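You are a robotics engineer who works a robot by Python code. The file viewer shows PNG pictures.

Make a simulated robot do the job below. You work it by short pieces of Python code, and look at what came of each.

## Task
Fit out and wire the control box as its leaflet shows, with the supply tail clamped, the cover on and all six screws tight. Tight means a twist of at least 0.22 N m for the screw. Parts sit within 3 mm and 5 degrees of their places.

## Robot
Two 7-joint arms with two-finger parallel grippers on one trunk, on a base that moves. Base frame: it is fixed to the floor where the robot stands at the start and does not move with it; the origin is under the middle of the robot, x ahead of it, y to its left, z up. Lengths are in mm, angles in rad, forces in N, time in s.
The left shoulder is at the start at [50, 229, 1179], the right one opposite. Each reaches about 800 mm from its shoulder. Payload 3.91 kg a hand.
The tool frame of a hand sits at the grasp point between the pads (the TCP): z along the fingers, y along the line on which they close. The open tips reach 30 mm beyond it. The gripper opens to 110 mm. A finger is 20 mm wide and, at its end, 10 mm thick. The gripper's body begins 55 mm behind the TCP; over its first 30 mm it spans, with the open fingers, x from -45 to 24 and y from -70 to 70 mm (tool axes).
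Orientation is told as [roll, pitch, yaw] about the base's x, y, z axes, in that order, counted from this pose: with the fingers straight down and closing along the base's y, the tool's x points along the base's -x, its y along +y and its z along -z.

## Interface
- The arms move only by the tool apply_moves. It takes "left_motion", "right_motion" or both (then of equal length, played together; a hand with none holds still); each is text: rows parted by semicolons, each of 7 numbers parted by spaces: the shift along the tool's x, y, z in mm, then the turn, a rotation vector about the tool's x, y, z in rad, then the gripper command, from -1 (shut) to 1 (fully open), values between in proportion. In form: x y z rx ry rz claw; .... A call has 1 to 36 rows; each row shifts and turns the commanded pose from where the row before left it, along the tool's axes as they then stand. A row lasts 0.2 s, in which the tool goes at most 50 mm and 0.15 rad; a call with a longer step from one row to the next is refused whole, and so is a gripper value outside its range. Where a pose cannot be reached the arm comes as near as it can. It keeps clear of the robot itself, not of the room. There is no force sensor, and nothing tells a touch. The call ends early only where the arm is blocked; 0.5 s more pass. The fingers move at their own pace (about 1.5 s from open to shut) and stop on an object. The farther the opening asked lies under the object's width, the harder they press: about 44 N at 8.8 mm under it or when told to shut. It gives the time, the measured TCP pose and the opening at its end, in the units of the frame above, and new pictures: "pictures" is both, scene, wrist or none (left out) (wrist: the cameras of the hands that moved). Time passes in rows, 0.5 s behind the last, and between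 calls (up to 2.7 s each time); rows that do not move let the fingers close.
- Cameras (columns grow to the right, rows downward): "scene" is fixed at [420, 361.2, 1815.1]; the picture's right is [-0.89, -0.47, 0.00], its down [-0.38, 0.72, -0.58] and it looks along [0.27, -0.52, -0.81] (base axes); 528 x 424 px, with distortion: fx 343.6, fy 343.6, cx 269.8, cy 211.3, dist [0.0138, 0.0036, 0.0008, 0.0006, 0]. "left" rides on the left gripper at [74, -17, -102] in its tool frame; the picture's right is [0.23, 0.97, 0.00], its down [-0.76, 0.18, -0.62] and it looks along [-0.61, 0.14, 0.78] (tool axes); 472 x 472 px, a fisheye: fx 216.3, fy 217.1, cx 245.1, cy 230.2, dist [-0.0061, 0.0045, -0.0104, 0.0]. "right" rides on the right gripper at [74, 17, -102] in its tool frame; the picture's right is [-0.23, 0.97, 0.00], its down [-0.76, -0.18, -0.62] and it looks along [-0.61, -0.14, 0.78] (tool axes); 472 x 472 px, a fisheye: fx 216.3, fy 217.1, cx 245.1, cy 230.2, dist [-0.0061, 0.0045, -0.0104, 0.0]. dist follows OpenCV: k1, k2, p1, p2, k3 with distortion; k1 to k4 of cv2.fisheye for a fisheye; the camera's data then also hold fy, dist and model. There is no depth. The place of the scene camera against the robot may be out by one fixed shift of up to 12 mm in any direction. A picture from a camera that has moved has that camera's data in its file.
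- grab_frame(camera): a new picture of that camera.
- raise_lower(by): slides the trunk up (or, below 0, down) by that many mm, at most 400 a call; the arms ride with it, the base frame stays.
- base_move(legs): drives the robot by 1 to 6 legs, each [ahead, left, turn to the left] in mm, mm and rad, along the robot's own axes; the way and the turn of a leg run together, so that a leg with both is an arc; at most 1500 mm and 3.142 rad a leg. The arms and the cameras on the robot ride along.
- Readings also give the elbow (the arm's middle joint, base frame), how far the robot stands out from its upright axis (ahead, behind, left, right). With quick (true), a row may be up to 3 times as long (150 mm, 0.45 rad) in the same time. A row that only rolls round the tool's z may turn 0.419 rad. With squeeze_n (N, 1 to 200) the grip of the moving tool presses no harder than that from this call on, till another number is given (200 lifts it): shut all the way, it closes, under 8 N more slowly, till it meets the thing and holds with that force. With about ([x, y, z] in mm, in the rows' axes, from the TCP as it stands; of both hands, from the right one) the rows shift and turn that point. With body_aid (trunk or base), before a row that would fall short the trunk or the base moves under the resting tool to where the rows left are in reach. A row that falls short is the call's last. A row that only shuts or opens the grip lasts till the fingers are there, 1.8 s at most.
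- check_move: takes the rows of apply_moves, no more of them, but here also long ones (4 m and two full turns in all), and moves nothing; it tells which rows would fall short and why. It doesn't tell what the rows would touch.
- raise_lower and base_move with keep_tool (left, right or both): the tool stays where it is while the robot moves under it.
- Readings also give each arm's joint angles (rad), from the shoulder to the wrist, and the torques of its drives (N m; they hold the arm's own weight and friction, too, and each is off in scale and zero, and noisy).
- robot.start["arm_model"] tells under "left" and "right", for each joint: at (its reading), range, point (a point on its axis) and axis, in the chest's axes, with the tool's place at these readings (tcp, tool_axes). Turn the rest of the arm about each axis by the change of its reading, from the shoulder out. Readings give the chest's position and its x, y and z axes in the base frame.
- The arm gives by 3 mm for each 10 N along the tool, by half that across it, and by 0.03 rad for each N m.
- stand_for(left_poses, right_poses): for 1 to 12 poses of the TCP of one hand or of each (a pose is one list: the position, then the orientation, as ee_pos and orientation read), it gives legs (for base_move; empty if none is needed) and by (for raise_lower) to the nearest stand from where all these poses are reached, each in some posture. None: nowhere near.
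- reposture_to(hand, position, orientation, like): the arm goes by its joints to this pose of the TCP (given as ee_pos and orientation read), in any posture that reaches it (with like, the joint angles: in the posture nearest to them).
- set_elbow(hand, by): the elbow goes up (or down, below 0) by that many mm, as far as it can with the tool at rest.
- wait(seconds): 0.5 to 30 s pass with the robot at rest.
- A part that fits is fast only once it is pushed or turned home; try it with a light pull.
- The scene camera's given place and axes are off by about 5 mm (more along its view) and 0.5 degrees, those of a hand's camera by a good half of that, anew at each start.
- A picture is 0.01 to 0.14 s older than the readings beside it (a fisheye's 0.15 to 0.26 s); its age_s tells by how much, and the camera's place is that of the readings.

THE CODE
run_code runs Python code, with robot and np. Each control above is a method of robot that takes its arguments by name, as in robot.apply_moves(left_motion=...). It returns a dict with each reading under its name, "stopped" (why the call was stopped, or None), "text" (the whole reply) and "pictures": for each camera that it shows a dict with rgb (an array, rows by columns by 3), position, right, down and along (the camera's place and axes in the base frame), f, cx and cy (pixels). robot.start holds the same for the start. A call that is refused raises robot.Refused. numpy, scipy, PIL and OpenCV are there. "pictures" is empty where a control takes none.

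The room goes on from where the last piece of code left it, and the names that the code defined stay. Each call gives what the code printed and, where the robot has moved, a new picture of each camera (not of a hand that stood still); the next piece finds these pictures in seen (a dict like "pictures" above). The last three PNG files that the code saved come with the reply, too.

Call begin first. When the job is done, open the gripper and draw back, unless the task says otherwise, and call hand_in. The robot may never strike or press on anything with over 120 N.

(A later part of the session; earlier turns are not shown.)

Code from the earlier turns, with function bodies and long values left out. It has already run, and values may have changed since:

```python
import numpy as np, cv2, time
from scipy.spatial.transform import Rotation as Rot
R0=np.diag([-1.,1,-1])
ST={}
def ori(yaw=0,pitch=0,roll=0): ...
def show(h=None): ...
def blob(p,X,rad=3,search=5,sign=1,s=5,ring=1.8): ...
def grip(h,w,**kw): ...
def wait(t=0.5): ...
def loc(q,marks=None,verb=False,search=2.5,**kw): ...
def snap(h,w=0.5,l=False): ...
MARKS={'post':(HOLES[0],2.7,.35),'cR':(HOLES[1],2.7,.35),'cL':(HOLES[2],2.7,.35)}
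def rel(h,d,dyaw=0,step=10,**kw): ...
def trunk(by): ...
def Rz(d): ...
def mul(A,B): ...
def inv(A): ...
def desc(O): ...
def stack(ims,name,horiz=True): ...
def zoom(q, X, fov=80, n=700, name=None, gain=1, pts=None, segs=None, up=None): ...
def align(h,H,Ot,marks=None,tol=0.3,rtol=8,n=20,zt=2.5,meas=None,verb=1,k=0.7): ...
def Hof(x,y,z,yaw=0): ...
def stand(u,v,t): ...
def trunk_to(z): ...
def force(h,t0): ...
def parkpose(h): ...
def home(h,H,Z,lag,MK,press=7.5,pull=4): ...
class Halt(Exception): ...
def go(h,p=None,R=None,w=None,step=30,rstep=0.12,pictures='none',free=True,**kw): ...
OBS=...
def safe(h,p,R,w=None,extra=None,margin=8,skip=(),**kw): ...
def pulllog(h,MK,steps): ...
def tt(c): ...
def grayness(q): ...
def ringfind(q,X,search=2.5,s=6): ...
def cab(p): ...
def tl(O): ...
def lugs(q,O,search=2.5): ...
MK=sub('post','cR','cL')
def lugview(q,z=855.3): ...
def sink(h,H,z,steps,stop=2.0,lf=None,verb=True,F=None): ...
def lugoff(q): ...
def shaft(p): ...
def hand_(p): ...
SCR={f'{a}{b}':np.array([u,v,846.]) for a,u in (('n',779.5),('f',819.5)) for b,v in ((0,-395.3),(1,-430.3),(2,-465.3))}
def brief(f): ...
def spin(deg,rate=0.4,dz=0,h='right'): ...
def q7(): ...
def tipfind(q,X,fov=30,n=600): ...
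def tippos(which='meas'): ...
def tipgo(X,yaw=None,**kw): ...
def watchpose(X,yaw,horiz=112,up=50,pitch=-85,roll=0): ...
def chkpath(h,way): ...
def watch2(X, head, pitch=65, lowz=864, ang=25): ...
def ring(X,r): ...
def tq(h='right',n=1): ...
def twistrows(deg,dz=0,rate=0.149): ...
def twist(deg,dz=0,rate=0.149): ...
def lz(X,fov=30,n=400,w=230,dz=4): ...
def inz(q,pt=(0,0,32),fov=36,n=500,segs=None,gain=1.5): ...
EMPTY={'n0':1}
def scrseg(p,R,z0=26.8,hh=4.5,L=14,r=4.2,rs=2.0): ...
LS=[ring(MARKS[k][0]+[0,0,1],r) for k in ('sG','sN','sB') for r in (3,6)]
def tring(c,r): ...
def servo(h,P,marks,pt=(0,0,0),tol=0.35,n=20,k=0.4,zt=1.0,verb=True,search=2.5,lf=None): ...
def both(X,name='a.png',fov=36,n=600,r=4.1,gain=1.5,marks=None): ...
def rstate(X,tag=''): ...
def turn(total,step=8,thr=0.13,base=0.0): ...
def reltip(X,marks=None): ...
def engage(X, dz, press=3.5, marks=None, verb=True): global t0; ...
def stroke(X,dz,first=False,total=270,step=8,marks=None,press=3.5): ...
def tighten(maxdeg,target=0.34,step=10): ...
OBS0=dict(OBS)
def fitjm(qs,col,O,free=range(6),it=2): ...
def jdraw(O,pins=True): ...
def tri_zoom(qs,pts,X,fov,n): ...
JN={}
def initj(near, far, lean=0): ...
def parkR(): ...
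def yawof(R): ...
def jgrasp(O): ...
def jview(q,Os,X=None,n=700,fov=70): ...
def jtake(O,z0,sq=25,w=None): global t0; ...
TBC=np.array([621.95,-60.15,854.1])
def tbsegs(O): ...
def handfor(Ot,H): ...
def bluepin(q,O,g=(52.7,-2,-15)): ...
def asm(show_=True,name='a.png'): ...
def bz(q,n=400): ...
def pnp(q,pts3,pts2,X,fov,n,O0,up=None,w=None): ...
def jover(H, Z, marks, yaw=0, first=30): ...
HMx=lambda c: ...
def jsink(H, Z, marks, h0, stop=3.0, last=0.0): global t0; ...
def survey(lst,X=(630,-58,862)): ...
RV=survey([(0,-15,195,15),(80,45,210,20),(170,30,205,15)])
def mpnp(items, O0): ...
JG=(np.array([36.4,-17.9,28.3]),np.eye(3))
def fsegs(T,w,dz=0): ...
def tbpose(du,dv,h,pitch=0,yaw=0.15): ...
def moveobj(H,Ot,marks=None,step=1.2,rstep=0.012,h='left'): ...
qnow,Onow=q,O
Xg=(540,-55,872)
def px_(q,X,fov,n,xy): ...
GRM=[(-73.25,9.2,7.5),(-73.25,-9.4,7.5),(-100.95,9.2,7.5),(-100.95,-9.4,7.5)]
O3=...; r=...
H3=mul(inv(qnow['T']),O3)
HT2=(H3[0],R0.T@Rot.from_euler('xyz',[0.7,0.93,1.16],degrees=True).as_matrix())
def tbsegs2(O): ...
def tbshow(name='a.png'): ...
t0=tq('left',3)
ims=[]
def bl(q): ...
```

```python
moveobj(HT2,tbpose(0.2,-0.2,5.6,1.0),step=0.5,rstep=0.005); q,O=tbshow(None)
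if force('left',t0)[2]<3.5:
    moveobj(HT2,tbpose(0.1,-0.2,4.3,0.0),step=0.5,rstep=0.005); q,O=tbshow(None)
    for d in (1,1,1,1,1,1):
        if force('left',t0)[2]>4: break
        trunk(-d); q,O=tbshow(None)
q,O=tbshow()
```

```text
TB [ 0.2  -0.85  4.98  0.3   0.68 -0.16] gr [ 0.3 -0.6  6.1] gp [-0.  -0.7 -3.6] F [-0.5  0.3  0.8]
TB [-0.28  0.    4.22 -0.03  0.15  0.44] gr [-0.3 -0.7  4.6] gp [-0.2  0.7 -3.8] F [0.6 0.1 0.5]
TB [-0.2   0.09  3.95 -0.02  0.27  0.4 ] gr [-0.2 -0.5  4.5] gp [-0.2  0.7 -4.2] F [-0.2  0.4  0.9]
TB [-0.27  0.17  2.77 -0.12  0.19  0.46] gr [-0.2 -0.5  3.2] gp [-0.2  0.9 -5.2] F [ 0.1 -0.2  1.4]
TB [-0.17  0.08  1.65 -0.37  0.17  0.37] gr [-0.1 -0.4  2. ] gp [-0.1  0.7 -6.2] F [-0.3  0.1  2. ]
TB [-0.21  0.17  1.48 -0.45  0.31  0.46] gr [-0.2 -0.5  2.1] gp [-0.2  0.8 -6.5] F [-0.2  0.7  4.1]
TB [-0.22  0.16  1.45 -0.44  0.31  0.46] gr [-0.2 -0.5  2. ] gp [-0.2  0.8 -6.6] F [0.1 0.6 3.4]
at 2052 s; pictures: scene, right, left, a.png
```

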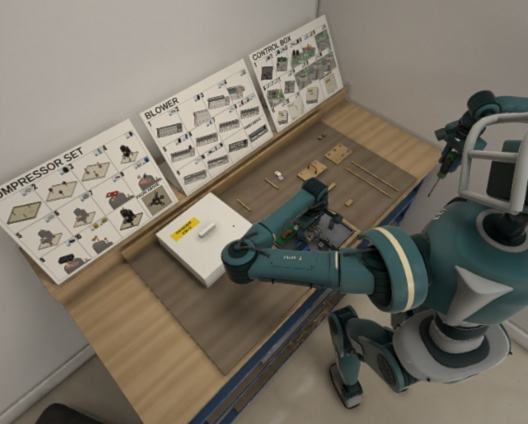

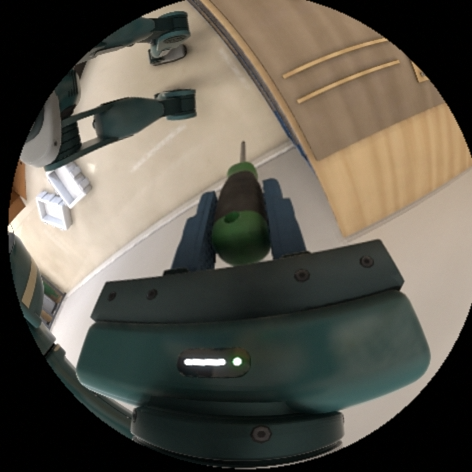

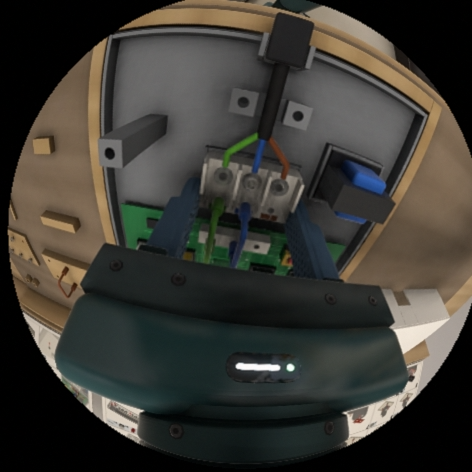

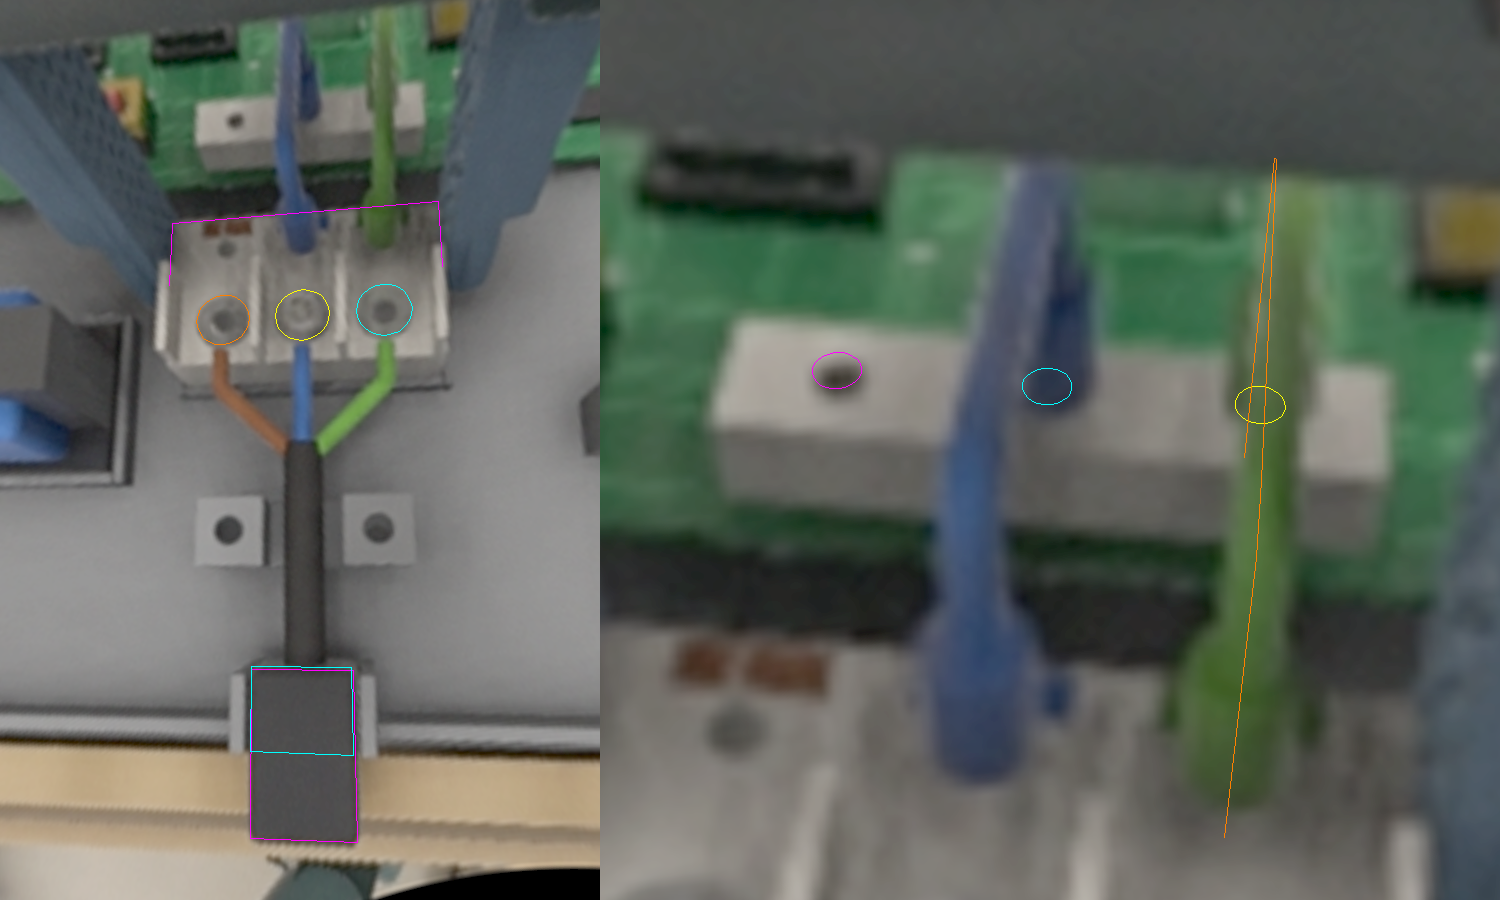

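```python
brief(home); brief(pulllog)
grip('left',0,squeeze_n=40)
for d in (1.5,1.5,1.5,1.5,1.5,1.5,1.5):
    trunk(-d); q,O=tbshow(None)
    if force('left',t0)[2]>20: break
q,O=tbshow()
```

```text
home : sink + NULL h, H Z max + NULL press, lag <binary_op -> 0.6 <call> <build_lis> 99 MK <build_tup> <code object <lambda> at 0x7f3d66e53e10, <make_func> <set_funct closure> ('stop', 'lf') <call_kw> <unpack_se> =>q, O; pulltest + NULL h MK press, pull <call> <return_va>

pulllog : loc + NULL snap + NULL h <call> MK 1.5 <build_lis> (1.2, 1.2, 4) <list_exte> 3.5 ('sp', 'sr', 'search') <call_kw> =>qa; np array + NULL|self ST h '_joint torques' <binary_op +> <binary_su> <call> =>t0; markpx + NULL qa, MK <call> =>a; 0 =>tot; pose + NULL h <call> 0 <binary_su> 2 <binary_su> =>z0; steps <get_iter> <extended_> <for_iter to L2> =>s_; trunk + NULL s_ <call> <pop_top> tot, s_ <binary_op +=> =>tot; snap + NULL h <call> =>qb, qa; 'T' <binary_su> <unpack_se> =>P, R; loc + NULL setcam + NULL qb, P R <call> MK 5 15 4 ('sp', 'sr', 'search') <call_kw> =>r; markpx + NULL r, MK <call> =>b; mul + NULL r 'T' <binary_su> np array + NULL|self <build_lis> (0, 0, 45.0) <list_exte> <call> np eye + NULL|self 3 <call> <build_tup> <call> 0 <binary_su> mul + NULL qa 'T' <binary_su> np array + NULL|self <build_lis> (0, 0, 45.0) <list_exte> <call> np eye + NULL|self 3 <call> <build_tup> <call> 0 <binary_su> <binary_op -> =>X; print + NULL 'up %.1f hand %.1f; tip against box' tot pose + NULL h <call> 0 <binary_su> 2 <binary_su> z0 <binary_op -> <build_tup> <binary_op %> X round + NULL|self 2 <call> 'tilt' r 'loc' <binary_su> 0 <binary_su> 3 None <binary_sl> round + NULL|self 1 <call> 'F' force + NULL h, t0 <call> round + NULL|self 1 <call> <call> <pop_top> <extended_> <jump_back to L1> <end_for> <pop_top>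 tot <return_va>

TB [-0.16  0.08  1.03  0.03  0.48  0.5 ] gr [-0.1 -0.7  1.9] gp [-0.1  0.8 -7.3] F [-0.3  0.5  4.8]
TB [ 0.11 -0.12 -0.32  0.06  0.68  0.51] gr [ 0.2 -0.9  0.8] gp [ 0.1  0.6 -8.8] F [0.7 0.6 6.3]
TB [ 0.11 -0.16 -0.41 -0.01  0.59  0.48] gr [ 0.2 -0.9  0.6] gp [ 0.1  0.6 -8.8] F [ 1.1 -0.4  9.1]
TB [ 0.11 -0.15 -0.38 -0.05  0.47  0.48] gr [ 0.2 -0.9  0.4] gp [ 0.1  0.6 -8.7] F [ 1.   0.1 10.3]
TB [ 0.13 -0.13 -0.37 -0.05  0.34  0.5 ] gr [ 0.2 -0.9  0.2] gp [ 0.2  0.6 -8.5] F [ 0.5  0.8 14.9]
TB [ 0.14 -0.12 -0.41  0.02  0.26  0.54] gr [ 0.2 -0.9  0.1] gp [ 0.2  0.7 -8.5] F [ 0.   1.7 18.1]
TB [ 0.12 -0.16 -0.53 -0.06  0.21  0.52] gr [ 0.2 -0.9 -0.1] gp [ 0.2  0.6 -8.6] F [-0.   2.3 21.8]
TB [ 0.12 -0.16 -0.54 -0.06  0.2   0.52] gr [ 0.1 -0.9 -0.1] gp [ 0.2  0.6 -8.6] F [-0.2  2.4 22.1]
at 2061 s; pictures: scene, right, a.png
```

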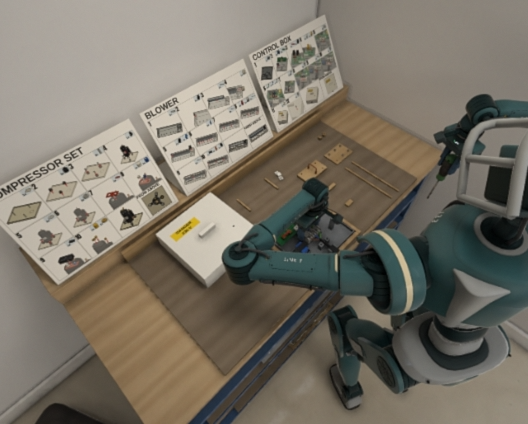

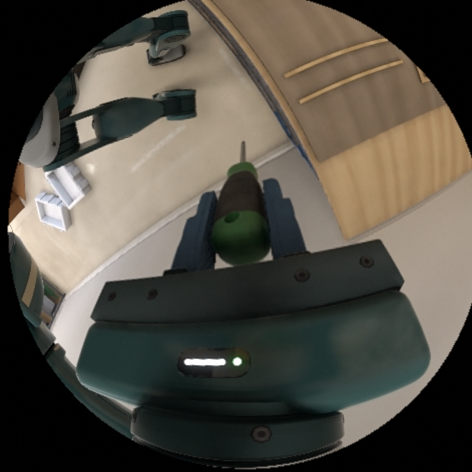

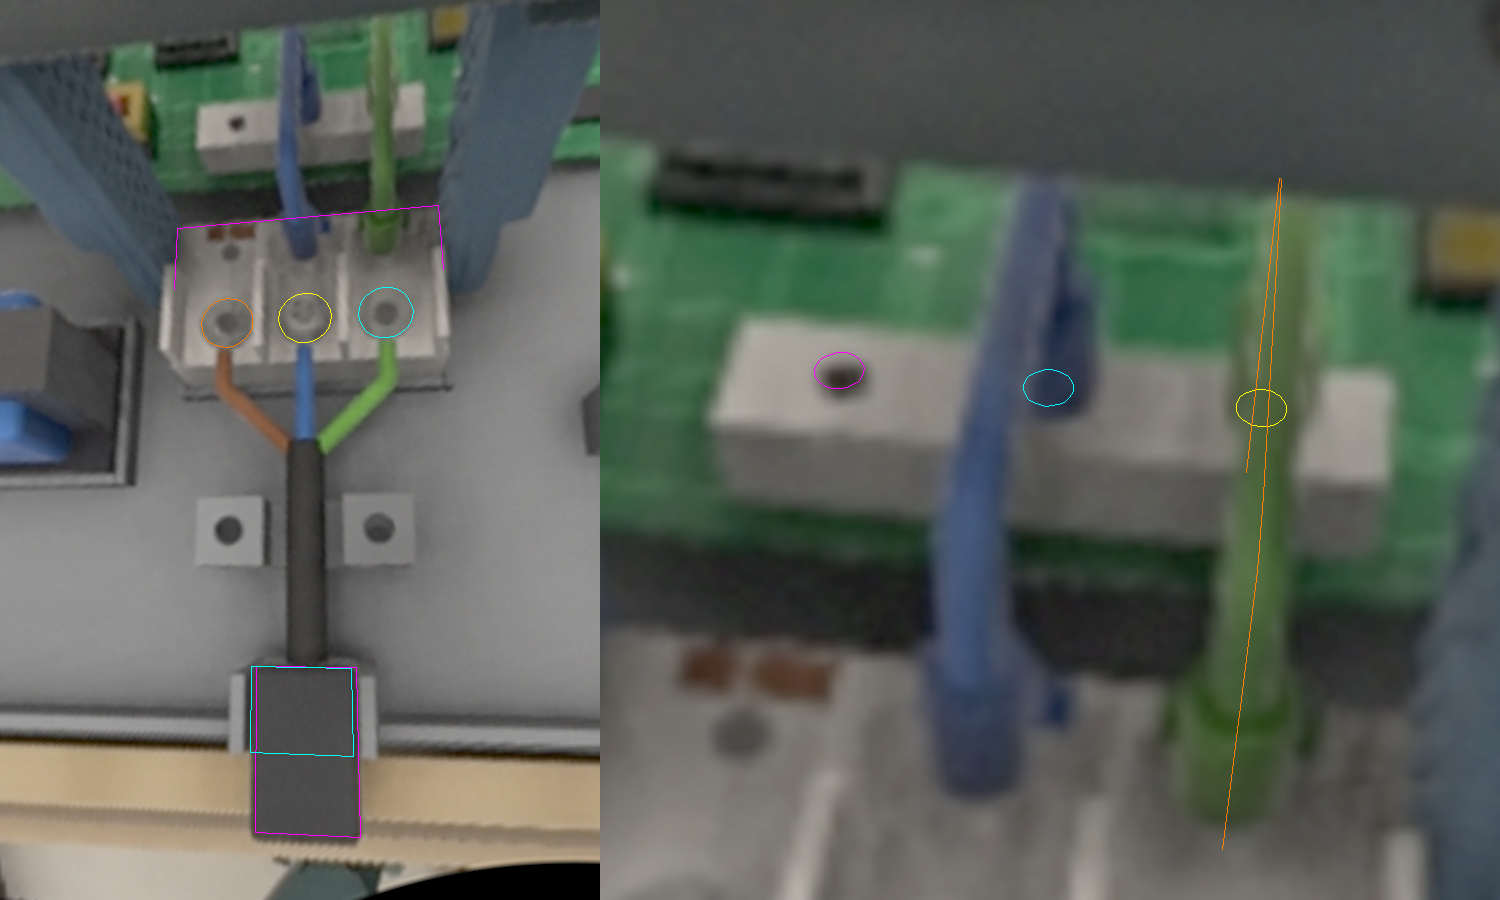

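```python
for d in (5,4,1.5,1.2,1.2,1.0):
    trunk(d); q,O=tbshow(None)
    if force('left',t0)[2]<-4 or O[0][2]-TBC[2]>1.0: break
```

```text
TB [ 0.14 -0.15 -0.53  0.04  0.19  0.52] gr [ 0.2 -0.9 -0.1] gp [ 0.2  0.6 -8.6] F [ 0.8  0.3 10.4]
TB [ 0.13 -0.14 -0.52  0.04  0.13  0.53] gr [ 0.2 -1.  -0.2] gp [ 0.2  0.6 -8.5] F [ 0.9 -1.9  2.3]
TB [ 0.13 -0.13 -0.53  0.04  0.13  0.54] gr [ 0.1 -1.  -0.2] gp [ 0.2  0.7 -8.5] F [ 2.3 -2.8 -1.1]
TB [ 0.12 -0.15 -0.53 -0.06  0.07  0.54] gr [ 0.1 -1.  -0.3] gp [ 0.2  0.6 -8.4] F [ 2.1 -2.2 -4.7]
at 2066 s; pictures: scene, right
```

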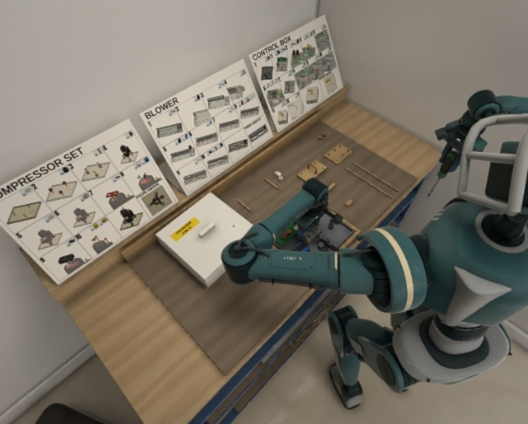

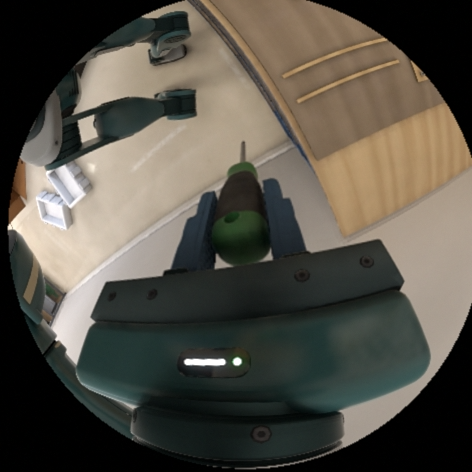

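```python
trunk(-2.0); print(force('left',t0).round(1))
grip('left',69); wait(0.3)
trunk(15); trunk(30)
OBS['jump']=(633,684,-86,-36,887); OBS['tb']=OBS0['tb']; OBS['tail']=(515,612,-75,-45,864)
rel('left',(0,0,30),step=20)
RV=survey([(0,-15,185,15),(80,45,200,20)])
JN={c:(np.array([658.35,v,882.45]),np.eye(3)) for c,v in (('brown',-42.4),('blue',-60.3),('green',-78.2))}
for c in ('blue','green'):
    O,sc=fitjm(RV,c,JN[c],free=(1,2,3)); print(c,round(sc,3),desc((O[0]-JN[c][0],O[1])))
stack([zoom(x,(645,-58,865),fov=100,n=780,gain=1.3,up=(0,0,1),segs=[jdraw(JN['blue']),jdraw(JN['green'])]+LS) for x in RV],'a.png')
```

```text
[-0.2 -0.6 -1.7]
Traceback (most recent call last):
  File "code212", line 2, in <module>
    grip('left',69); wait(0.3)
                     ~~~~^^^^^
Refused: 0.3 is not a number from 0.5 to 30
at 2068 s; pictures: scene, left
```

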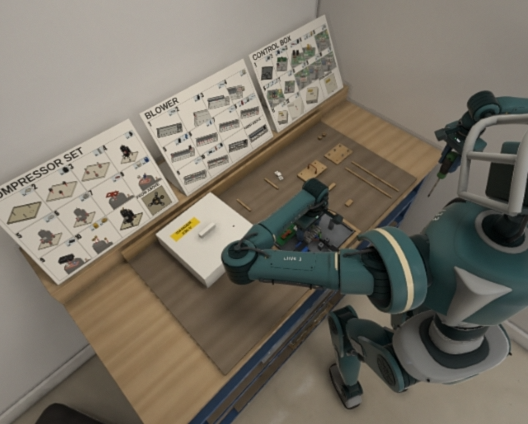

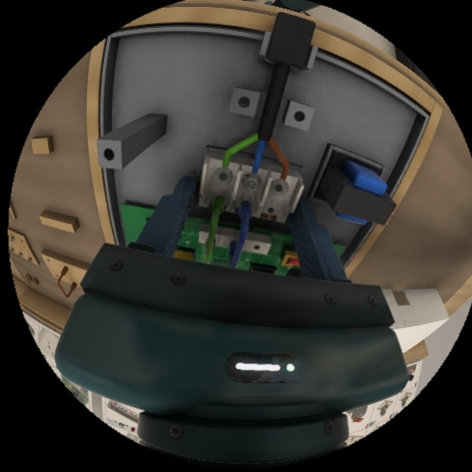

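```python
wait(0.5); print(ST['left_gripper_width'])
trunk(15); trunk(30)
OBS['jump']=(633,684,-86,-36,887); OBS['tb']=OBS0['tb']; OBS['tail']=(515,612,-75,-45,864)
rel('left',(0,0,30),step=20)
RV=survey([(0,-15,185,15),(80,45,200,20)])
JN={c:(np.array([658.35,v,882.45]),np.eye(3)) for c,v in (('brown',-42.4),('blue',-60.3),('green',-78.2))}
for c in ('blue','green'):
    O,sc=fitjm(RV,c,JN[c],free=(1,2,3)); print(c,round(sc,3),desc((O[0]-JN[c][0],O[1])))
stack([zoom(x,(645,-58,865),fov=100,n=780,gain=1.3,up=(0,0,1),segs=[jdraw(JN['blue']),jdraw(JN['green'])]+LS) for x in RV],'a.png')
```

```text
69.0
loc ['post', 'cR', 'cL'] [ 0.53 -0.22 -0.85 -0.15 -0.21  0.37] res 0.07
[ 538.216  -69.404 1022.527]
80 too close (7.3, 'pcbparts')
blue 0.119 [ 0.   -0.72  0.27  2.19  0.    0.  ]
green 0.032 [0.   1.01 0.08 0.28 0.   0.  ]
at 2075 s; pictures: scene, right, left, a.png
```

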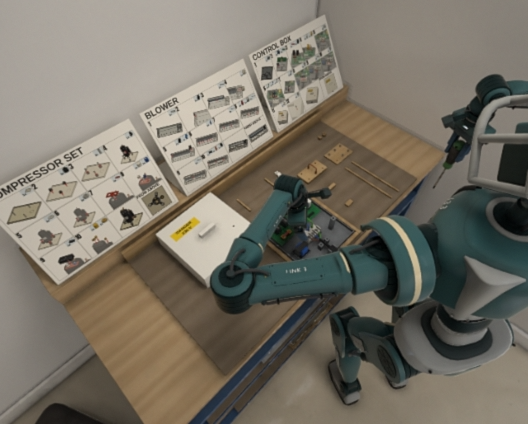

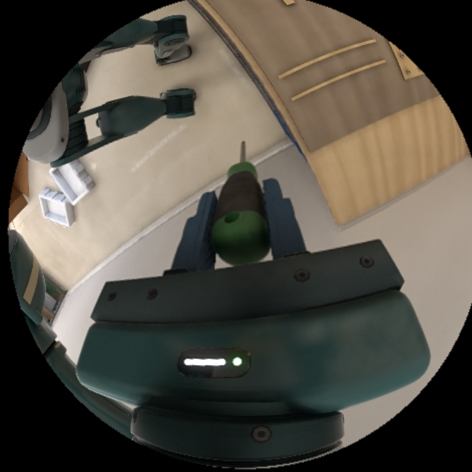

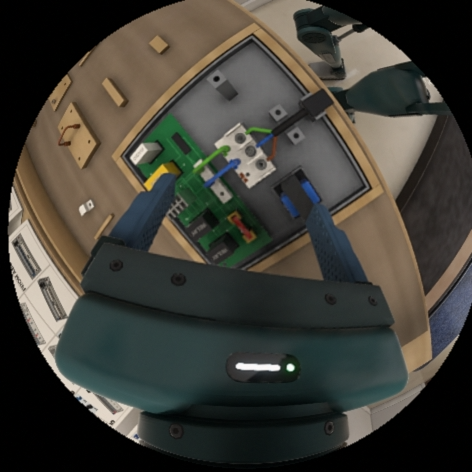

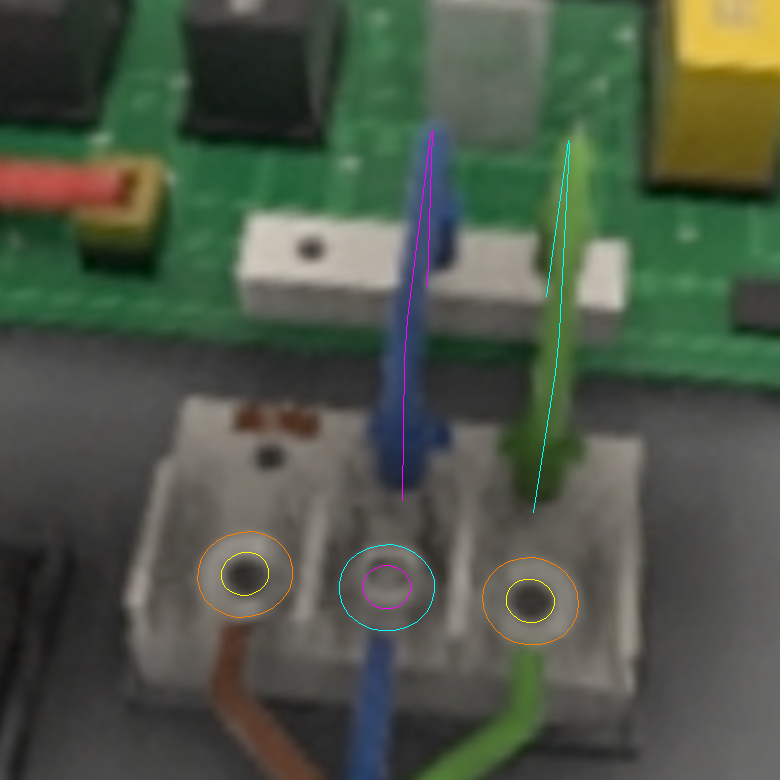

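```python
safe('left',(700,-150,1000),ori(10),w=100)
OBR=(np.array([809.05,-280.3,873.1]),np.eye(3))
G,yaw=jgrasp(OBR)
safe('left',G+[0,0,60],ori(0),w=12)
go('left',G+[0,0,19],ori(0),step=10)
HG=mul(inv((G,ori(0))),OBR)
q,O=align('left',HG,(OBR[0]+[0,0,17],OBR[1]),HMx('R'),tol=0.35,rtol=6,zt=1.5)
O1,sc=fitjm([q],'brown',OBR,free=(1,)); print(sc,O1[0]-OBR[0])
i0=jview(q,[OBR],n=520)
t0=tq('left',3)
for d in (5,2,2,3,O[0][2]-OBR[0][2]-12):
    trunk(-d); f=force('left',t0)
    if f[2]>2.6: raise Halt('touch')
print(grip('left',0,squeeze_n=30)); wait(0.5)
q1=loc(snap('left'),HMx('R')); Hb=mul(inv(q1['T']),OBR); print(desc((R0@Hb[0],R0@Hb[1])))
for d in (3,4,20): trunk(d); print(force('left',t0).round(1))
q2=snap('left')
stack([i0,jview(q1,[OBR],n=520),jview(q2,[mul(q2['T'],Hb)],n=520)],'a.png')
```

```text
align 0 [-0.39  0.19 -3.52] [-0.6 -2.1  2. ]
align 3 [-0.16 -0.23  0.01] [ 0.5 -1.6  2.4]
0.07797800749540329 [0.    0.656 0.   ]
2.7
[-12.09  -0.14 -19.23   0.04  -0.11   0.14]
[ 0.3  0.1 -0.8]
[ 0.2 -0.1 -0.3]
[ 0.3 -0.3 -1.1]
at 2092 s; pictures: scene, right, left, a.png
```

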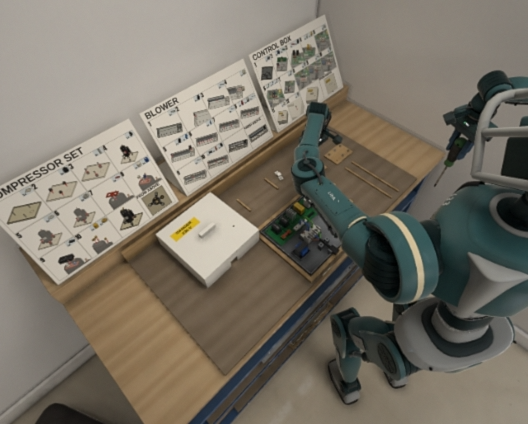

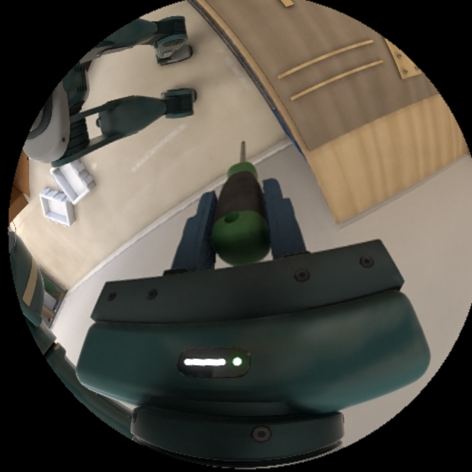

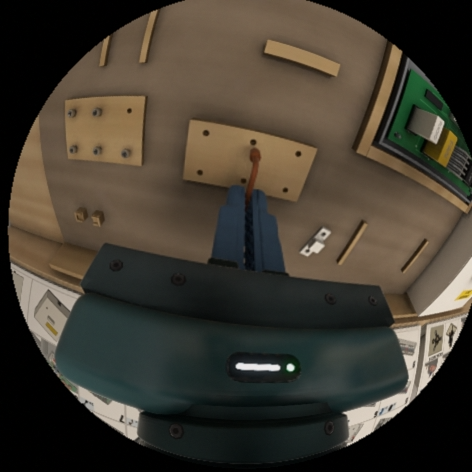

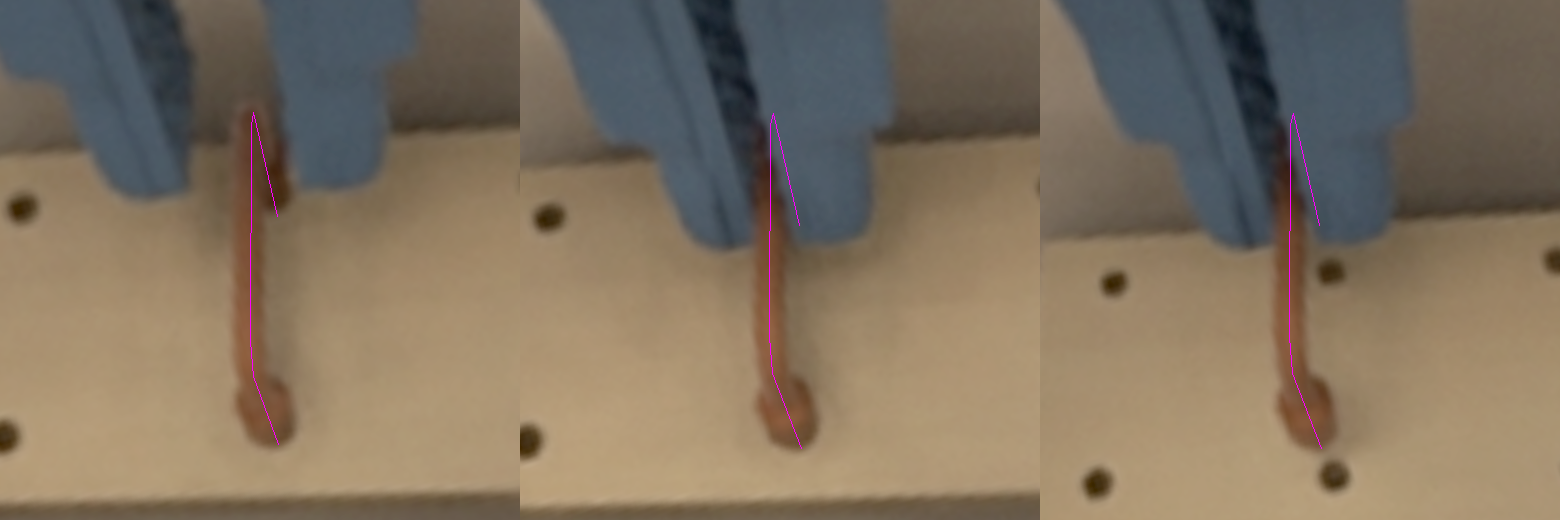

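```python
Hb=Hof(*(R0@Hb[0]),0)
rel('left',(0,0,60),step=20)
ZB=np.array([658.35,-42.4,854.15])
Tt=handfor((ZB+[0,0,28.3+9.6+34],Rz(-0.4)),Hb)
go('left',Tt[0]+[0,0,25],Tt[1],step=20); go('left',Tt[0],Tt[1],step=10)
q=loc(snap('left'),MK,True)
P=[blob(q,MARKS[k][0],2.1,2,1) for k in ('jB','hL')]
for p,k in zip(P,('jB','hL')): print(k,(p[0]-MARKS[k][0]).round(2),round(p[2],2))
i0=zoom(q,ZB,fov=70,n=700,gain=1.5,segs=[ring(MARKS[k][0],2.1) for k in ('jB','hL')])
q,O=align('left',Hb,(ZB+[0,0,28.3+9.6+32],Rz(-0.4)),MK,tol=0.6,rtol=6)
trunk(-(O[0][2]-(ZB[2]+28.3+9.6+3)))
q,O=align('left',Hb,(ZB+[0,0,28.3+9.6+2.5],Rz(-0.4)),MK,tol=0.25,rtol=6,zt=1.5)
print(desc((O[0]-ZB,O[1])))
stack([i0,zoom(q,ZB,fov=70,n=700,gain=1.5,segs=[ring(MARKS[k][0],2.1) for k in ('jB','hL')]+[jdraw(O)])],'a.png')
```

```text
loc ['post', 'cR', 'cL'] [ 0.45 -0.48 -0.3  -0.15 -0.02  0.74] res 0.07
jB [ 0.34 -0.14  0.  ] 0.63
hL [-0.86 -0.32  0.  ] 0.56
align 0 [ 0.85 -0.56 -1.49] [ 0.9 -2.  -6.6]
align 3 [ 0.39 -0.08 -1.35] [-4.6  3.1  3.2]
align 0 [-0.18 -0.28 -0.28] [-5.8  3.5  3. ]
align 4 [ 0.12  0.12 -0.31] [5.9 2.2 2.9]
[-0.12 -0.12 40.71 -0.33 -0.13 -0.57]
at 2107 s; pictures: scene, right, left, a.png
```

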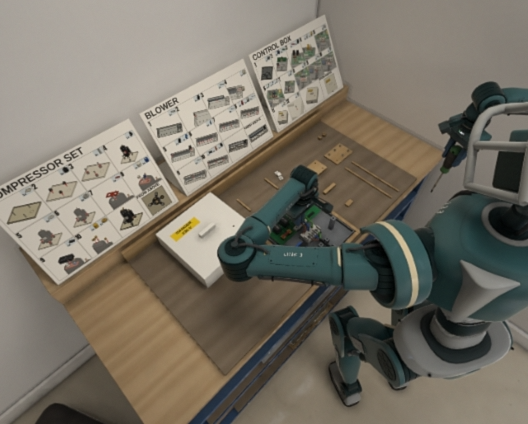

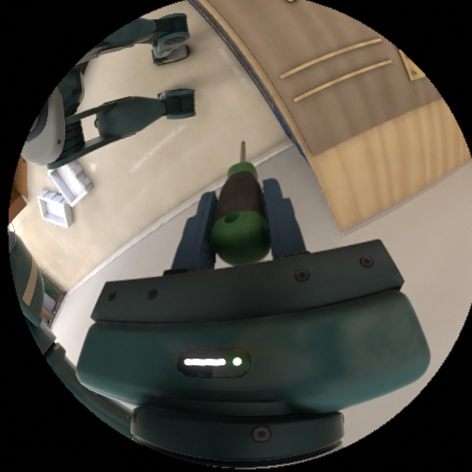

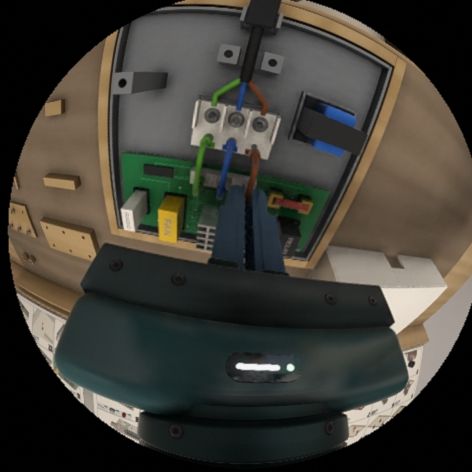

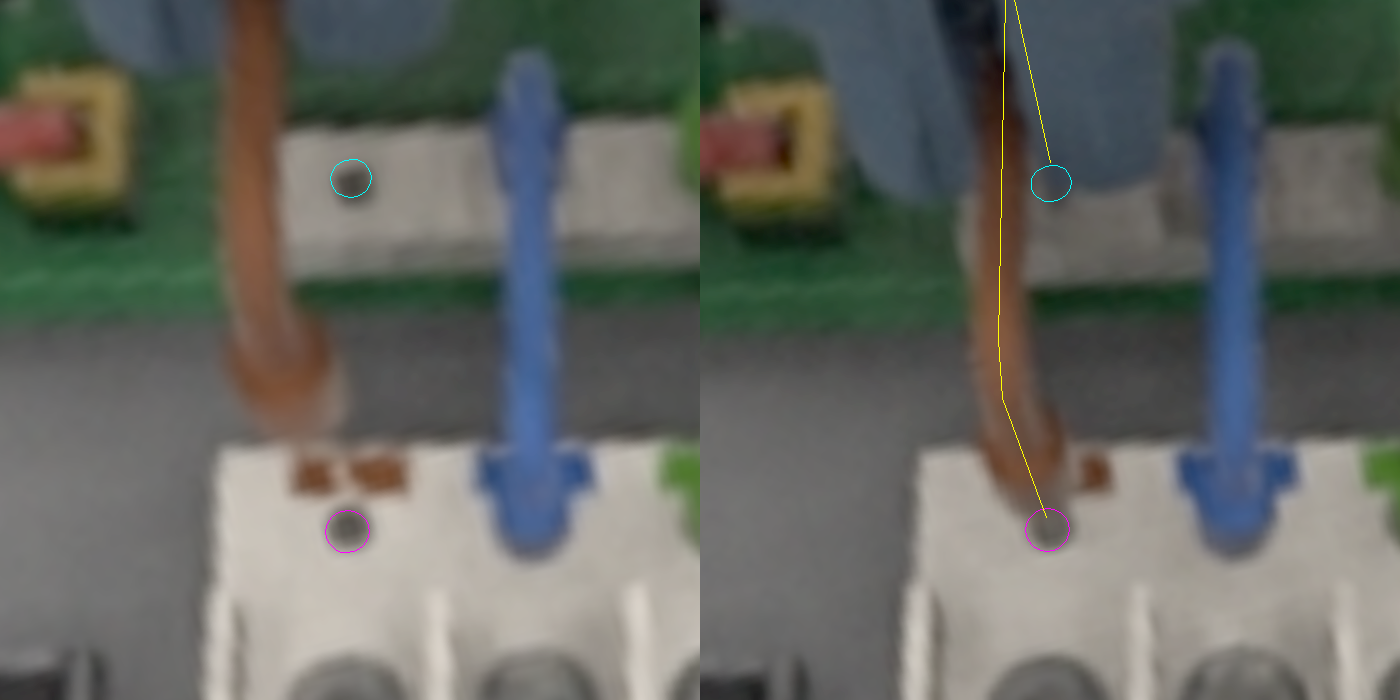

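```python
q,z=jsink(Hb,ZB,MK,O[0][2]-ZB[2]-28.3,last=0.0,stop=3.5)
zoom(q,ZB+[0,0,8],fov=70,n=700,gain=1.4,segs=[jdraw(JN['brown'])],name='a.png');
```

```text
9.3 [-0.01 -0.4   9.76] [ 0.1  0.1 -0.2]
8.3 [-0.06 -0.41  8.77] [ 0.2  0.  -0.8]
7 [ 0.07 -0.44  7.25] [ 0.2  0.1 -0.7]
5 [-0.33 -0.26  6.06] [-1.2  0.9  0.2]
3 [-0.39 -0.35  3.42] [-0.7  0.6 -0.1]
1.2 [-0.27 -0.44  1.98] [-2.   2.1  0.6]
0.0 [-0.37 -0.39  1.04] [-0.6  0.6 -0.4]
at 2117 s; pictures: scene, right, left, a.png
```

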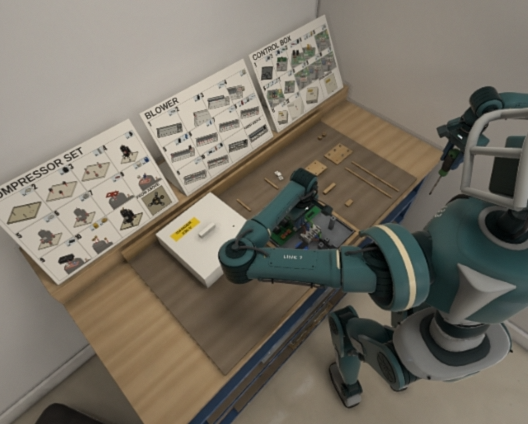

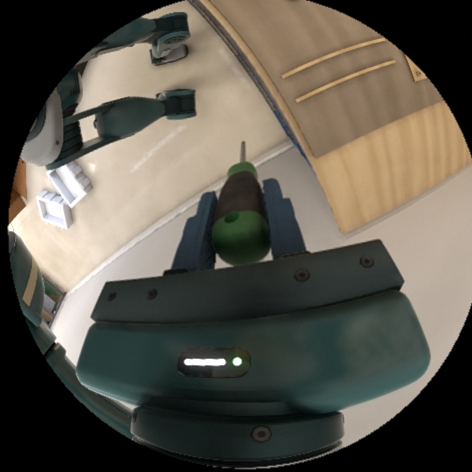

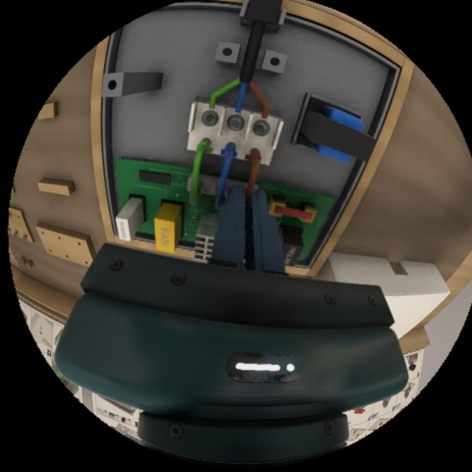

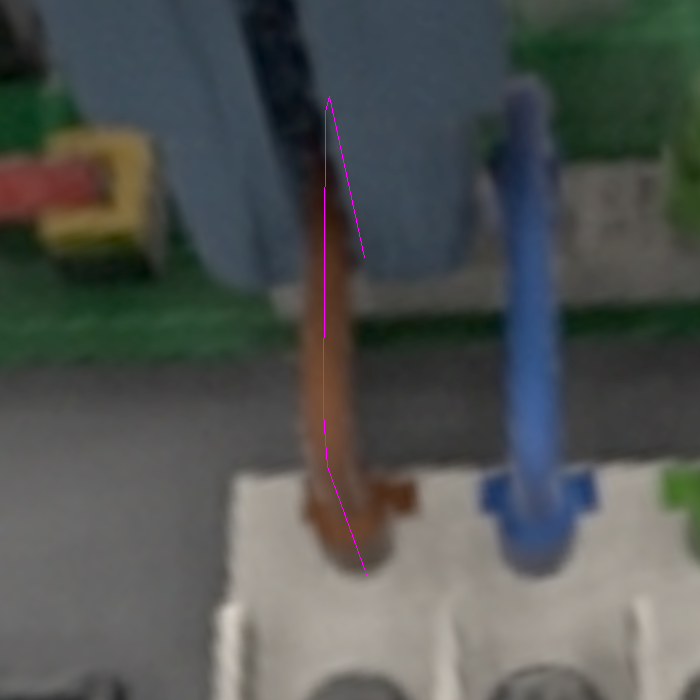

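```python
for d in (1,1,1,1,1):
    trunk(-d); q=loc(snap('left'),MK); O=mul(q['T'],Hb); f=force('left',t0); print((O[0]-ZB-[0,0,28.3]).round(2),f.round(1))
    if f[2]>6: break
trunk(2.0); print(force('left',t0).round(1))
grip('left',8.5); wait(0.5); trunk(16)
q=loc(snap('left'),MK,True)
zoom(q,(658,-60,865),fov=80,n=800,gain=1.4,segs=[jdraw(O_) for O_ in JN.values()],name='a.png');
```

```text
[-0.56 -0.35 -0.53] [-3.1  0.1 -0.8]
[-0.54 -0.33 -0.54] [-2.3  2.1  2.1]
[-0.51 -0.36 -0.55] [-2.4  3.   4.2]
[-0.49 -0.39 -0.63] [-2.5  3.4  6.1]
[-0.6  0.5 -0.1]
loc ['post', 'cR', 'cL'] [-0.52  0.66 -0.03  0.11  0.42  0.36] res 0.08
at 2125 s; pictures: scene, right, left, a.png
```

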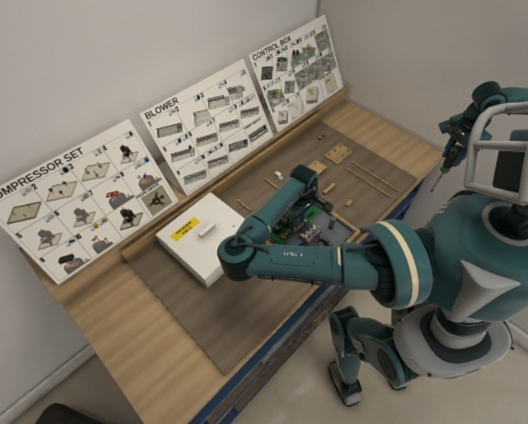

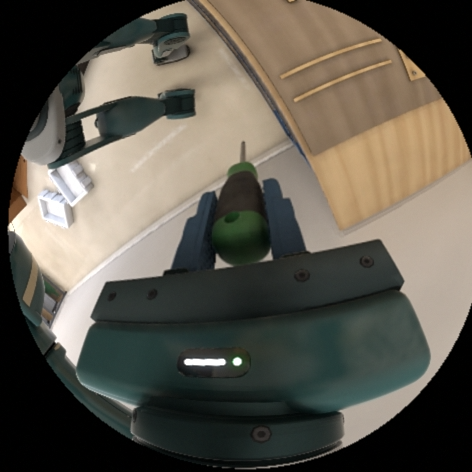

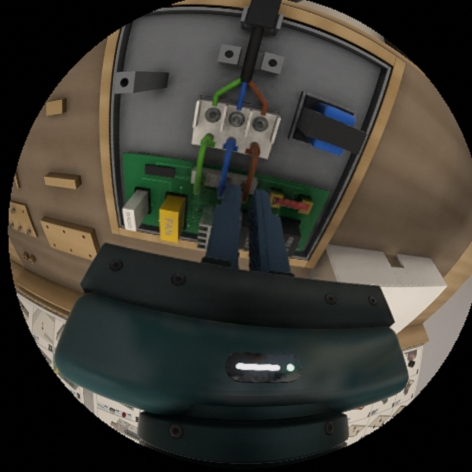

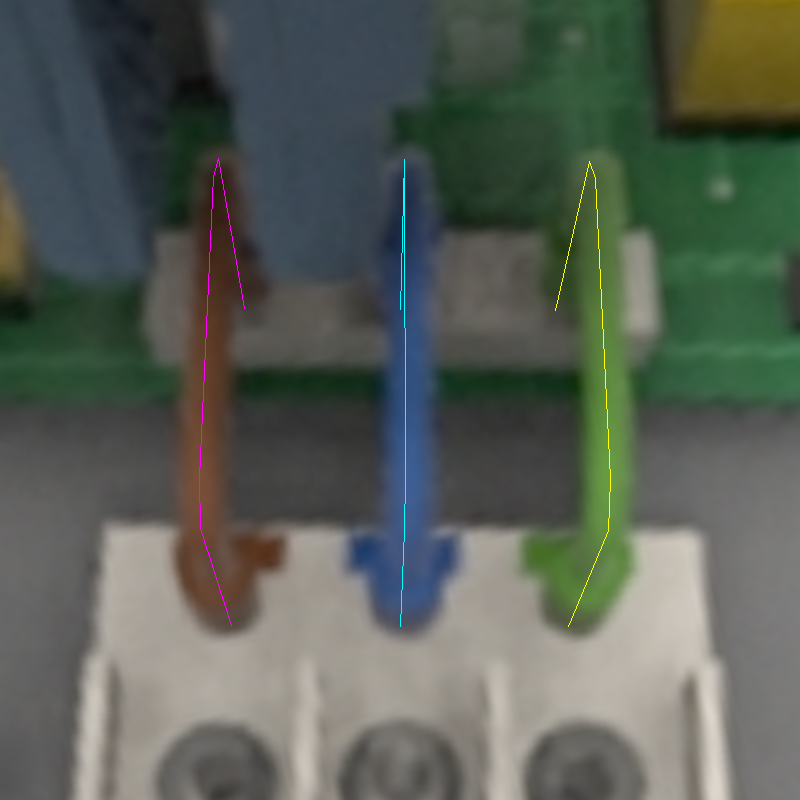

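```python
trunk(6); grip('left',0,squeeze_n=15); wait(0.5)
def pressbar(v,F=8):
    global t0
    P=np.array([658.35,v,884.5])
    go('left',P+[0,0,30+8],ori(0),step=8)
    q=servo('left',P+[0,0,5],MK,pt=(0,0,30),tol=0.9,zt=1.5,verb=False,k=0.7)
    t0=tq('left',3); trunk(-4+q['e'][2]); log=[]; tot=0
    for i in range(9):
        trunk(-1); tot+=1; q=loc(snap('left'),MK); f=force('left',t0); log.append((round(q['T'][0][2]-30-884.5,2),round(f[2],1)))
        if f[2]>F: break
    print(v,np.array(log).T); trunk(tot+7)
for v in (-42.4+4,-60.3+3.5,-78.2-4): pressbar(v)
q=loc(snap('left'),MK,True)
zoom(q,(658,-60,865),fov=80,n=700,gain=1.4,segs=[jdraw(O_) for O_ in JN.values()],name='a.png');
```

```text
-38.4 [[ 0.31 -0.7  -1.24 -1.49 -1.69 -1.72 -1.84]
 [-0.4  -0.2   1.2   3.5   6.7   7.3   9.5 ]]
-56.8 [[ 0.1  -0.95 -1.3  -1.41 -1.5  -1.63 -1.8 ]
 [ 0.1   0.2   2.3   3.3   5.1   7.8   9.5 ]]
-82.2 [[ 0.02 -0.88 -1.19 -1.26 -1.48 -1.59 -1.65]
 [-0.2   1.    1.7   3.    5.2   6.6   9.  ]]
loc ['post', 'cR', 'cL'] [ 0.59  0.78 -0.4  -0.06 -0.03  0.29] res 0.07
at 2167 s; pictures: scene, right, left, a.png
```

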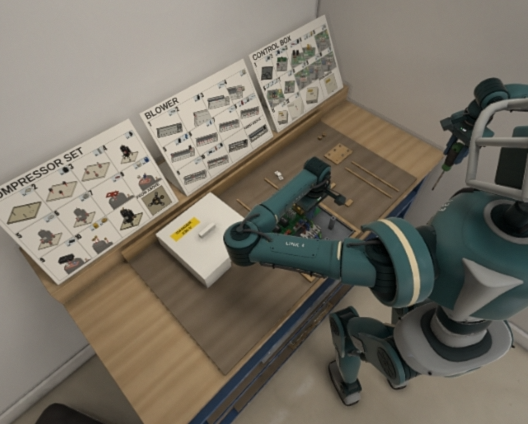

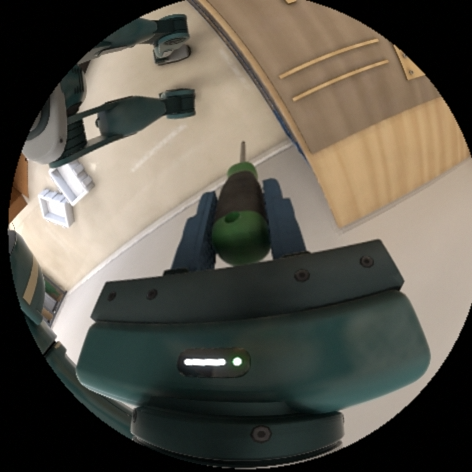

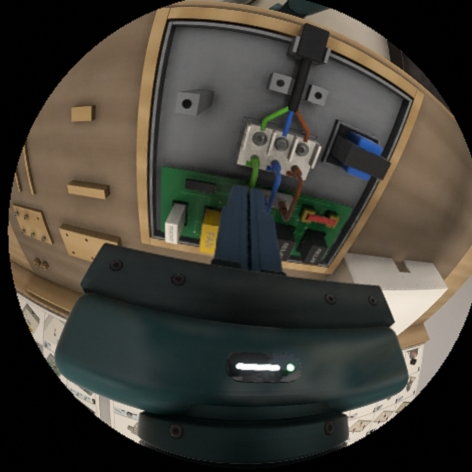

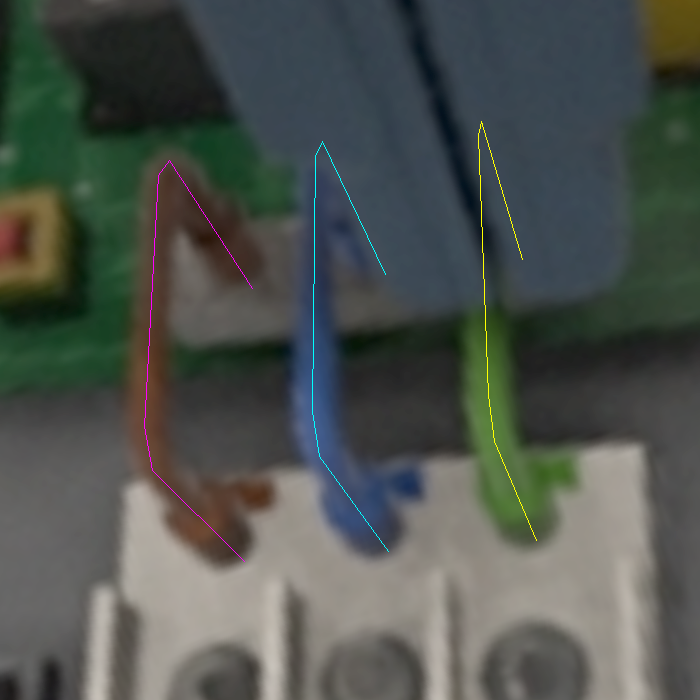

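```python
OBS.pop('holder',None)
rel('left',(0,0,50),step=20)
trunk_to(1200); go('left',*parkpose('left')); show('right')
stand(205,-185,-0.85); show('right')
trunk_to(1140)
def SMnow(skip=()):
    return {k:((SCR[k]*[1,1,0]+[0,0,837.2],2.1,0.3) if k in EMPTY else (SCR[k].copy(),2.6,0.09)) for k in SCR if k not in skip}
def fetch(k,depth=3.2):
    X=SCR[k]; sm={kk:v for kk,v in SMnow().items() if kk not in EMPTY or len(EMPTY)>=3}
    safe('left',X+[-10,10,110],ori(0),w=20)
    go('left',X+[0,0,44],ori(0),step=15)
    q=snap('left'); P,uv,sc=blob(loc(q,sm),X,2.6,2.5,1,ring=1.55); print('seen',(P-X).round(2),round(sc,2))
    if sc<0.08: raise Halt('screw not seen')
    I=(np.zeros(3),R0.T)
    q,O=align('left',I,(X+[0,0,35],np.eye(3)),sm,tol=0.4,rtol=6,zt=1.2)
    zs=[O[0][2]]+[loc(snap('left'),sm)['T'][0][2] for i in range(1)]
    trunk(X[2]+30-depth-np.mean(zs))
    q=loc(snap('left'),sm); e=q['T'][0]-X; print('at',e.round(2))
    i0=inz(q,n=400)
    w=grip('left',0,squeeze_n=12); wait(0.8); print('w',ST['left_gripper_width'])
    trunk(8); trunk(25); q3=snap('left'); print('w',ST['left_gripper_width']); EMPTY[k]=1
    SS=[tring((-0,0.25,26.8),4.1),tring((0,0.25,40.2),2.2)]
    stack([i0,inz(q3,fov=24,n=400,segs=SS,gain=2),inz(q3,fov=24,n=400,gain=2)],'a.png')
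    return e
e=fetch('n1')
```

```text
right [ 427.3 -432.3 1131.3] rpy [   0.2   -0.1 -109.3] w 32.4 q [ 2.03  0.87 -1.67  2.13 -1.18  1.63 -0.49] el [ 192. -621. 1295.]
base [ 205.227 -187.067   -0.854] [426.0, 295.0, 558.0, 515.0]
right [ 305.5 -566.9 1130.7] rpy [   0.2    0.1 -128.7] w 32.4 q [ 2.03  0.87 -1.67  2.13 -1.18  1.63 -0.49] el [  27. -666. 1294.]
seen [0.53 0.09 0.  ] 0.1
align 0 [-1.33 -0.24 -7.28] [ 2.8  0.3 -2.5]
align 3 [-0.1   0.32 -0.97] [2.5 1.4 5. ]
at [-0.06 -0.21 25.98]
w 8.1
w 8.1
at 2187 s; pictures: scene, right, left, a.png
```

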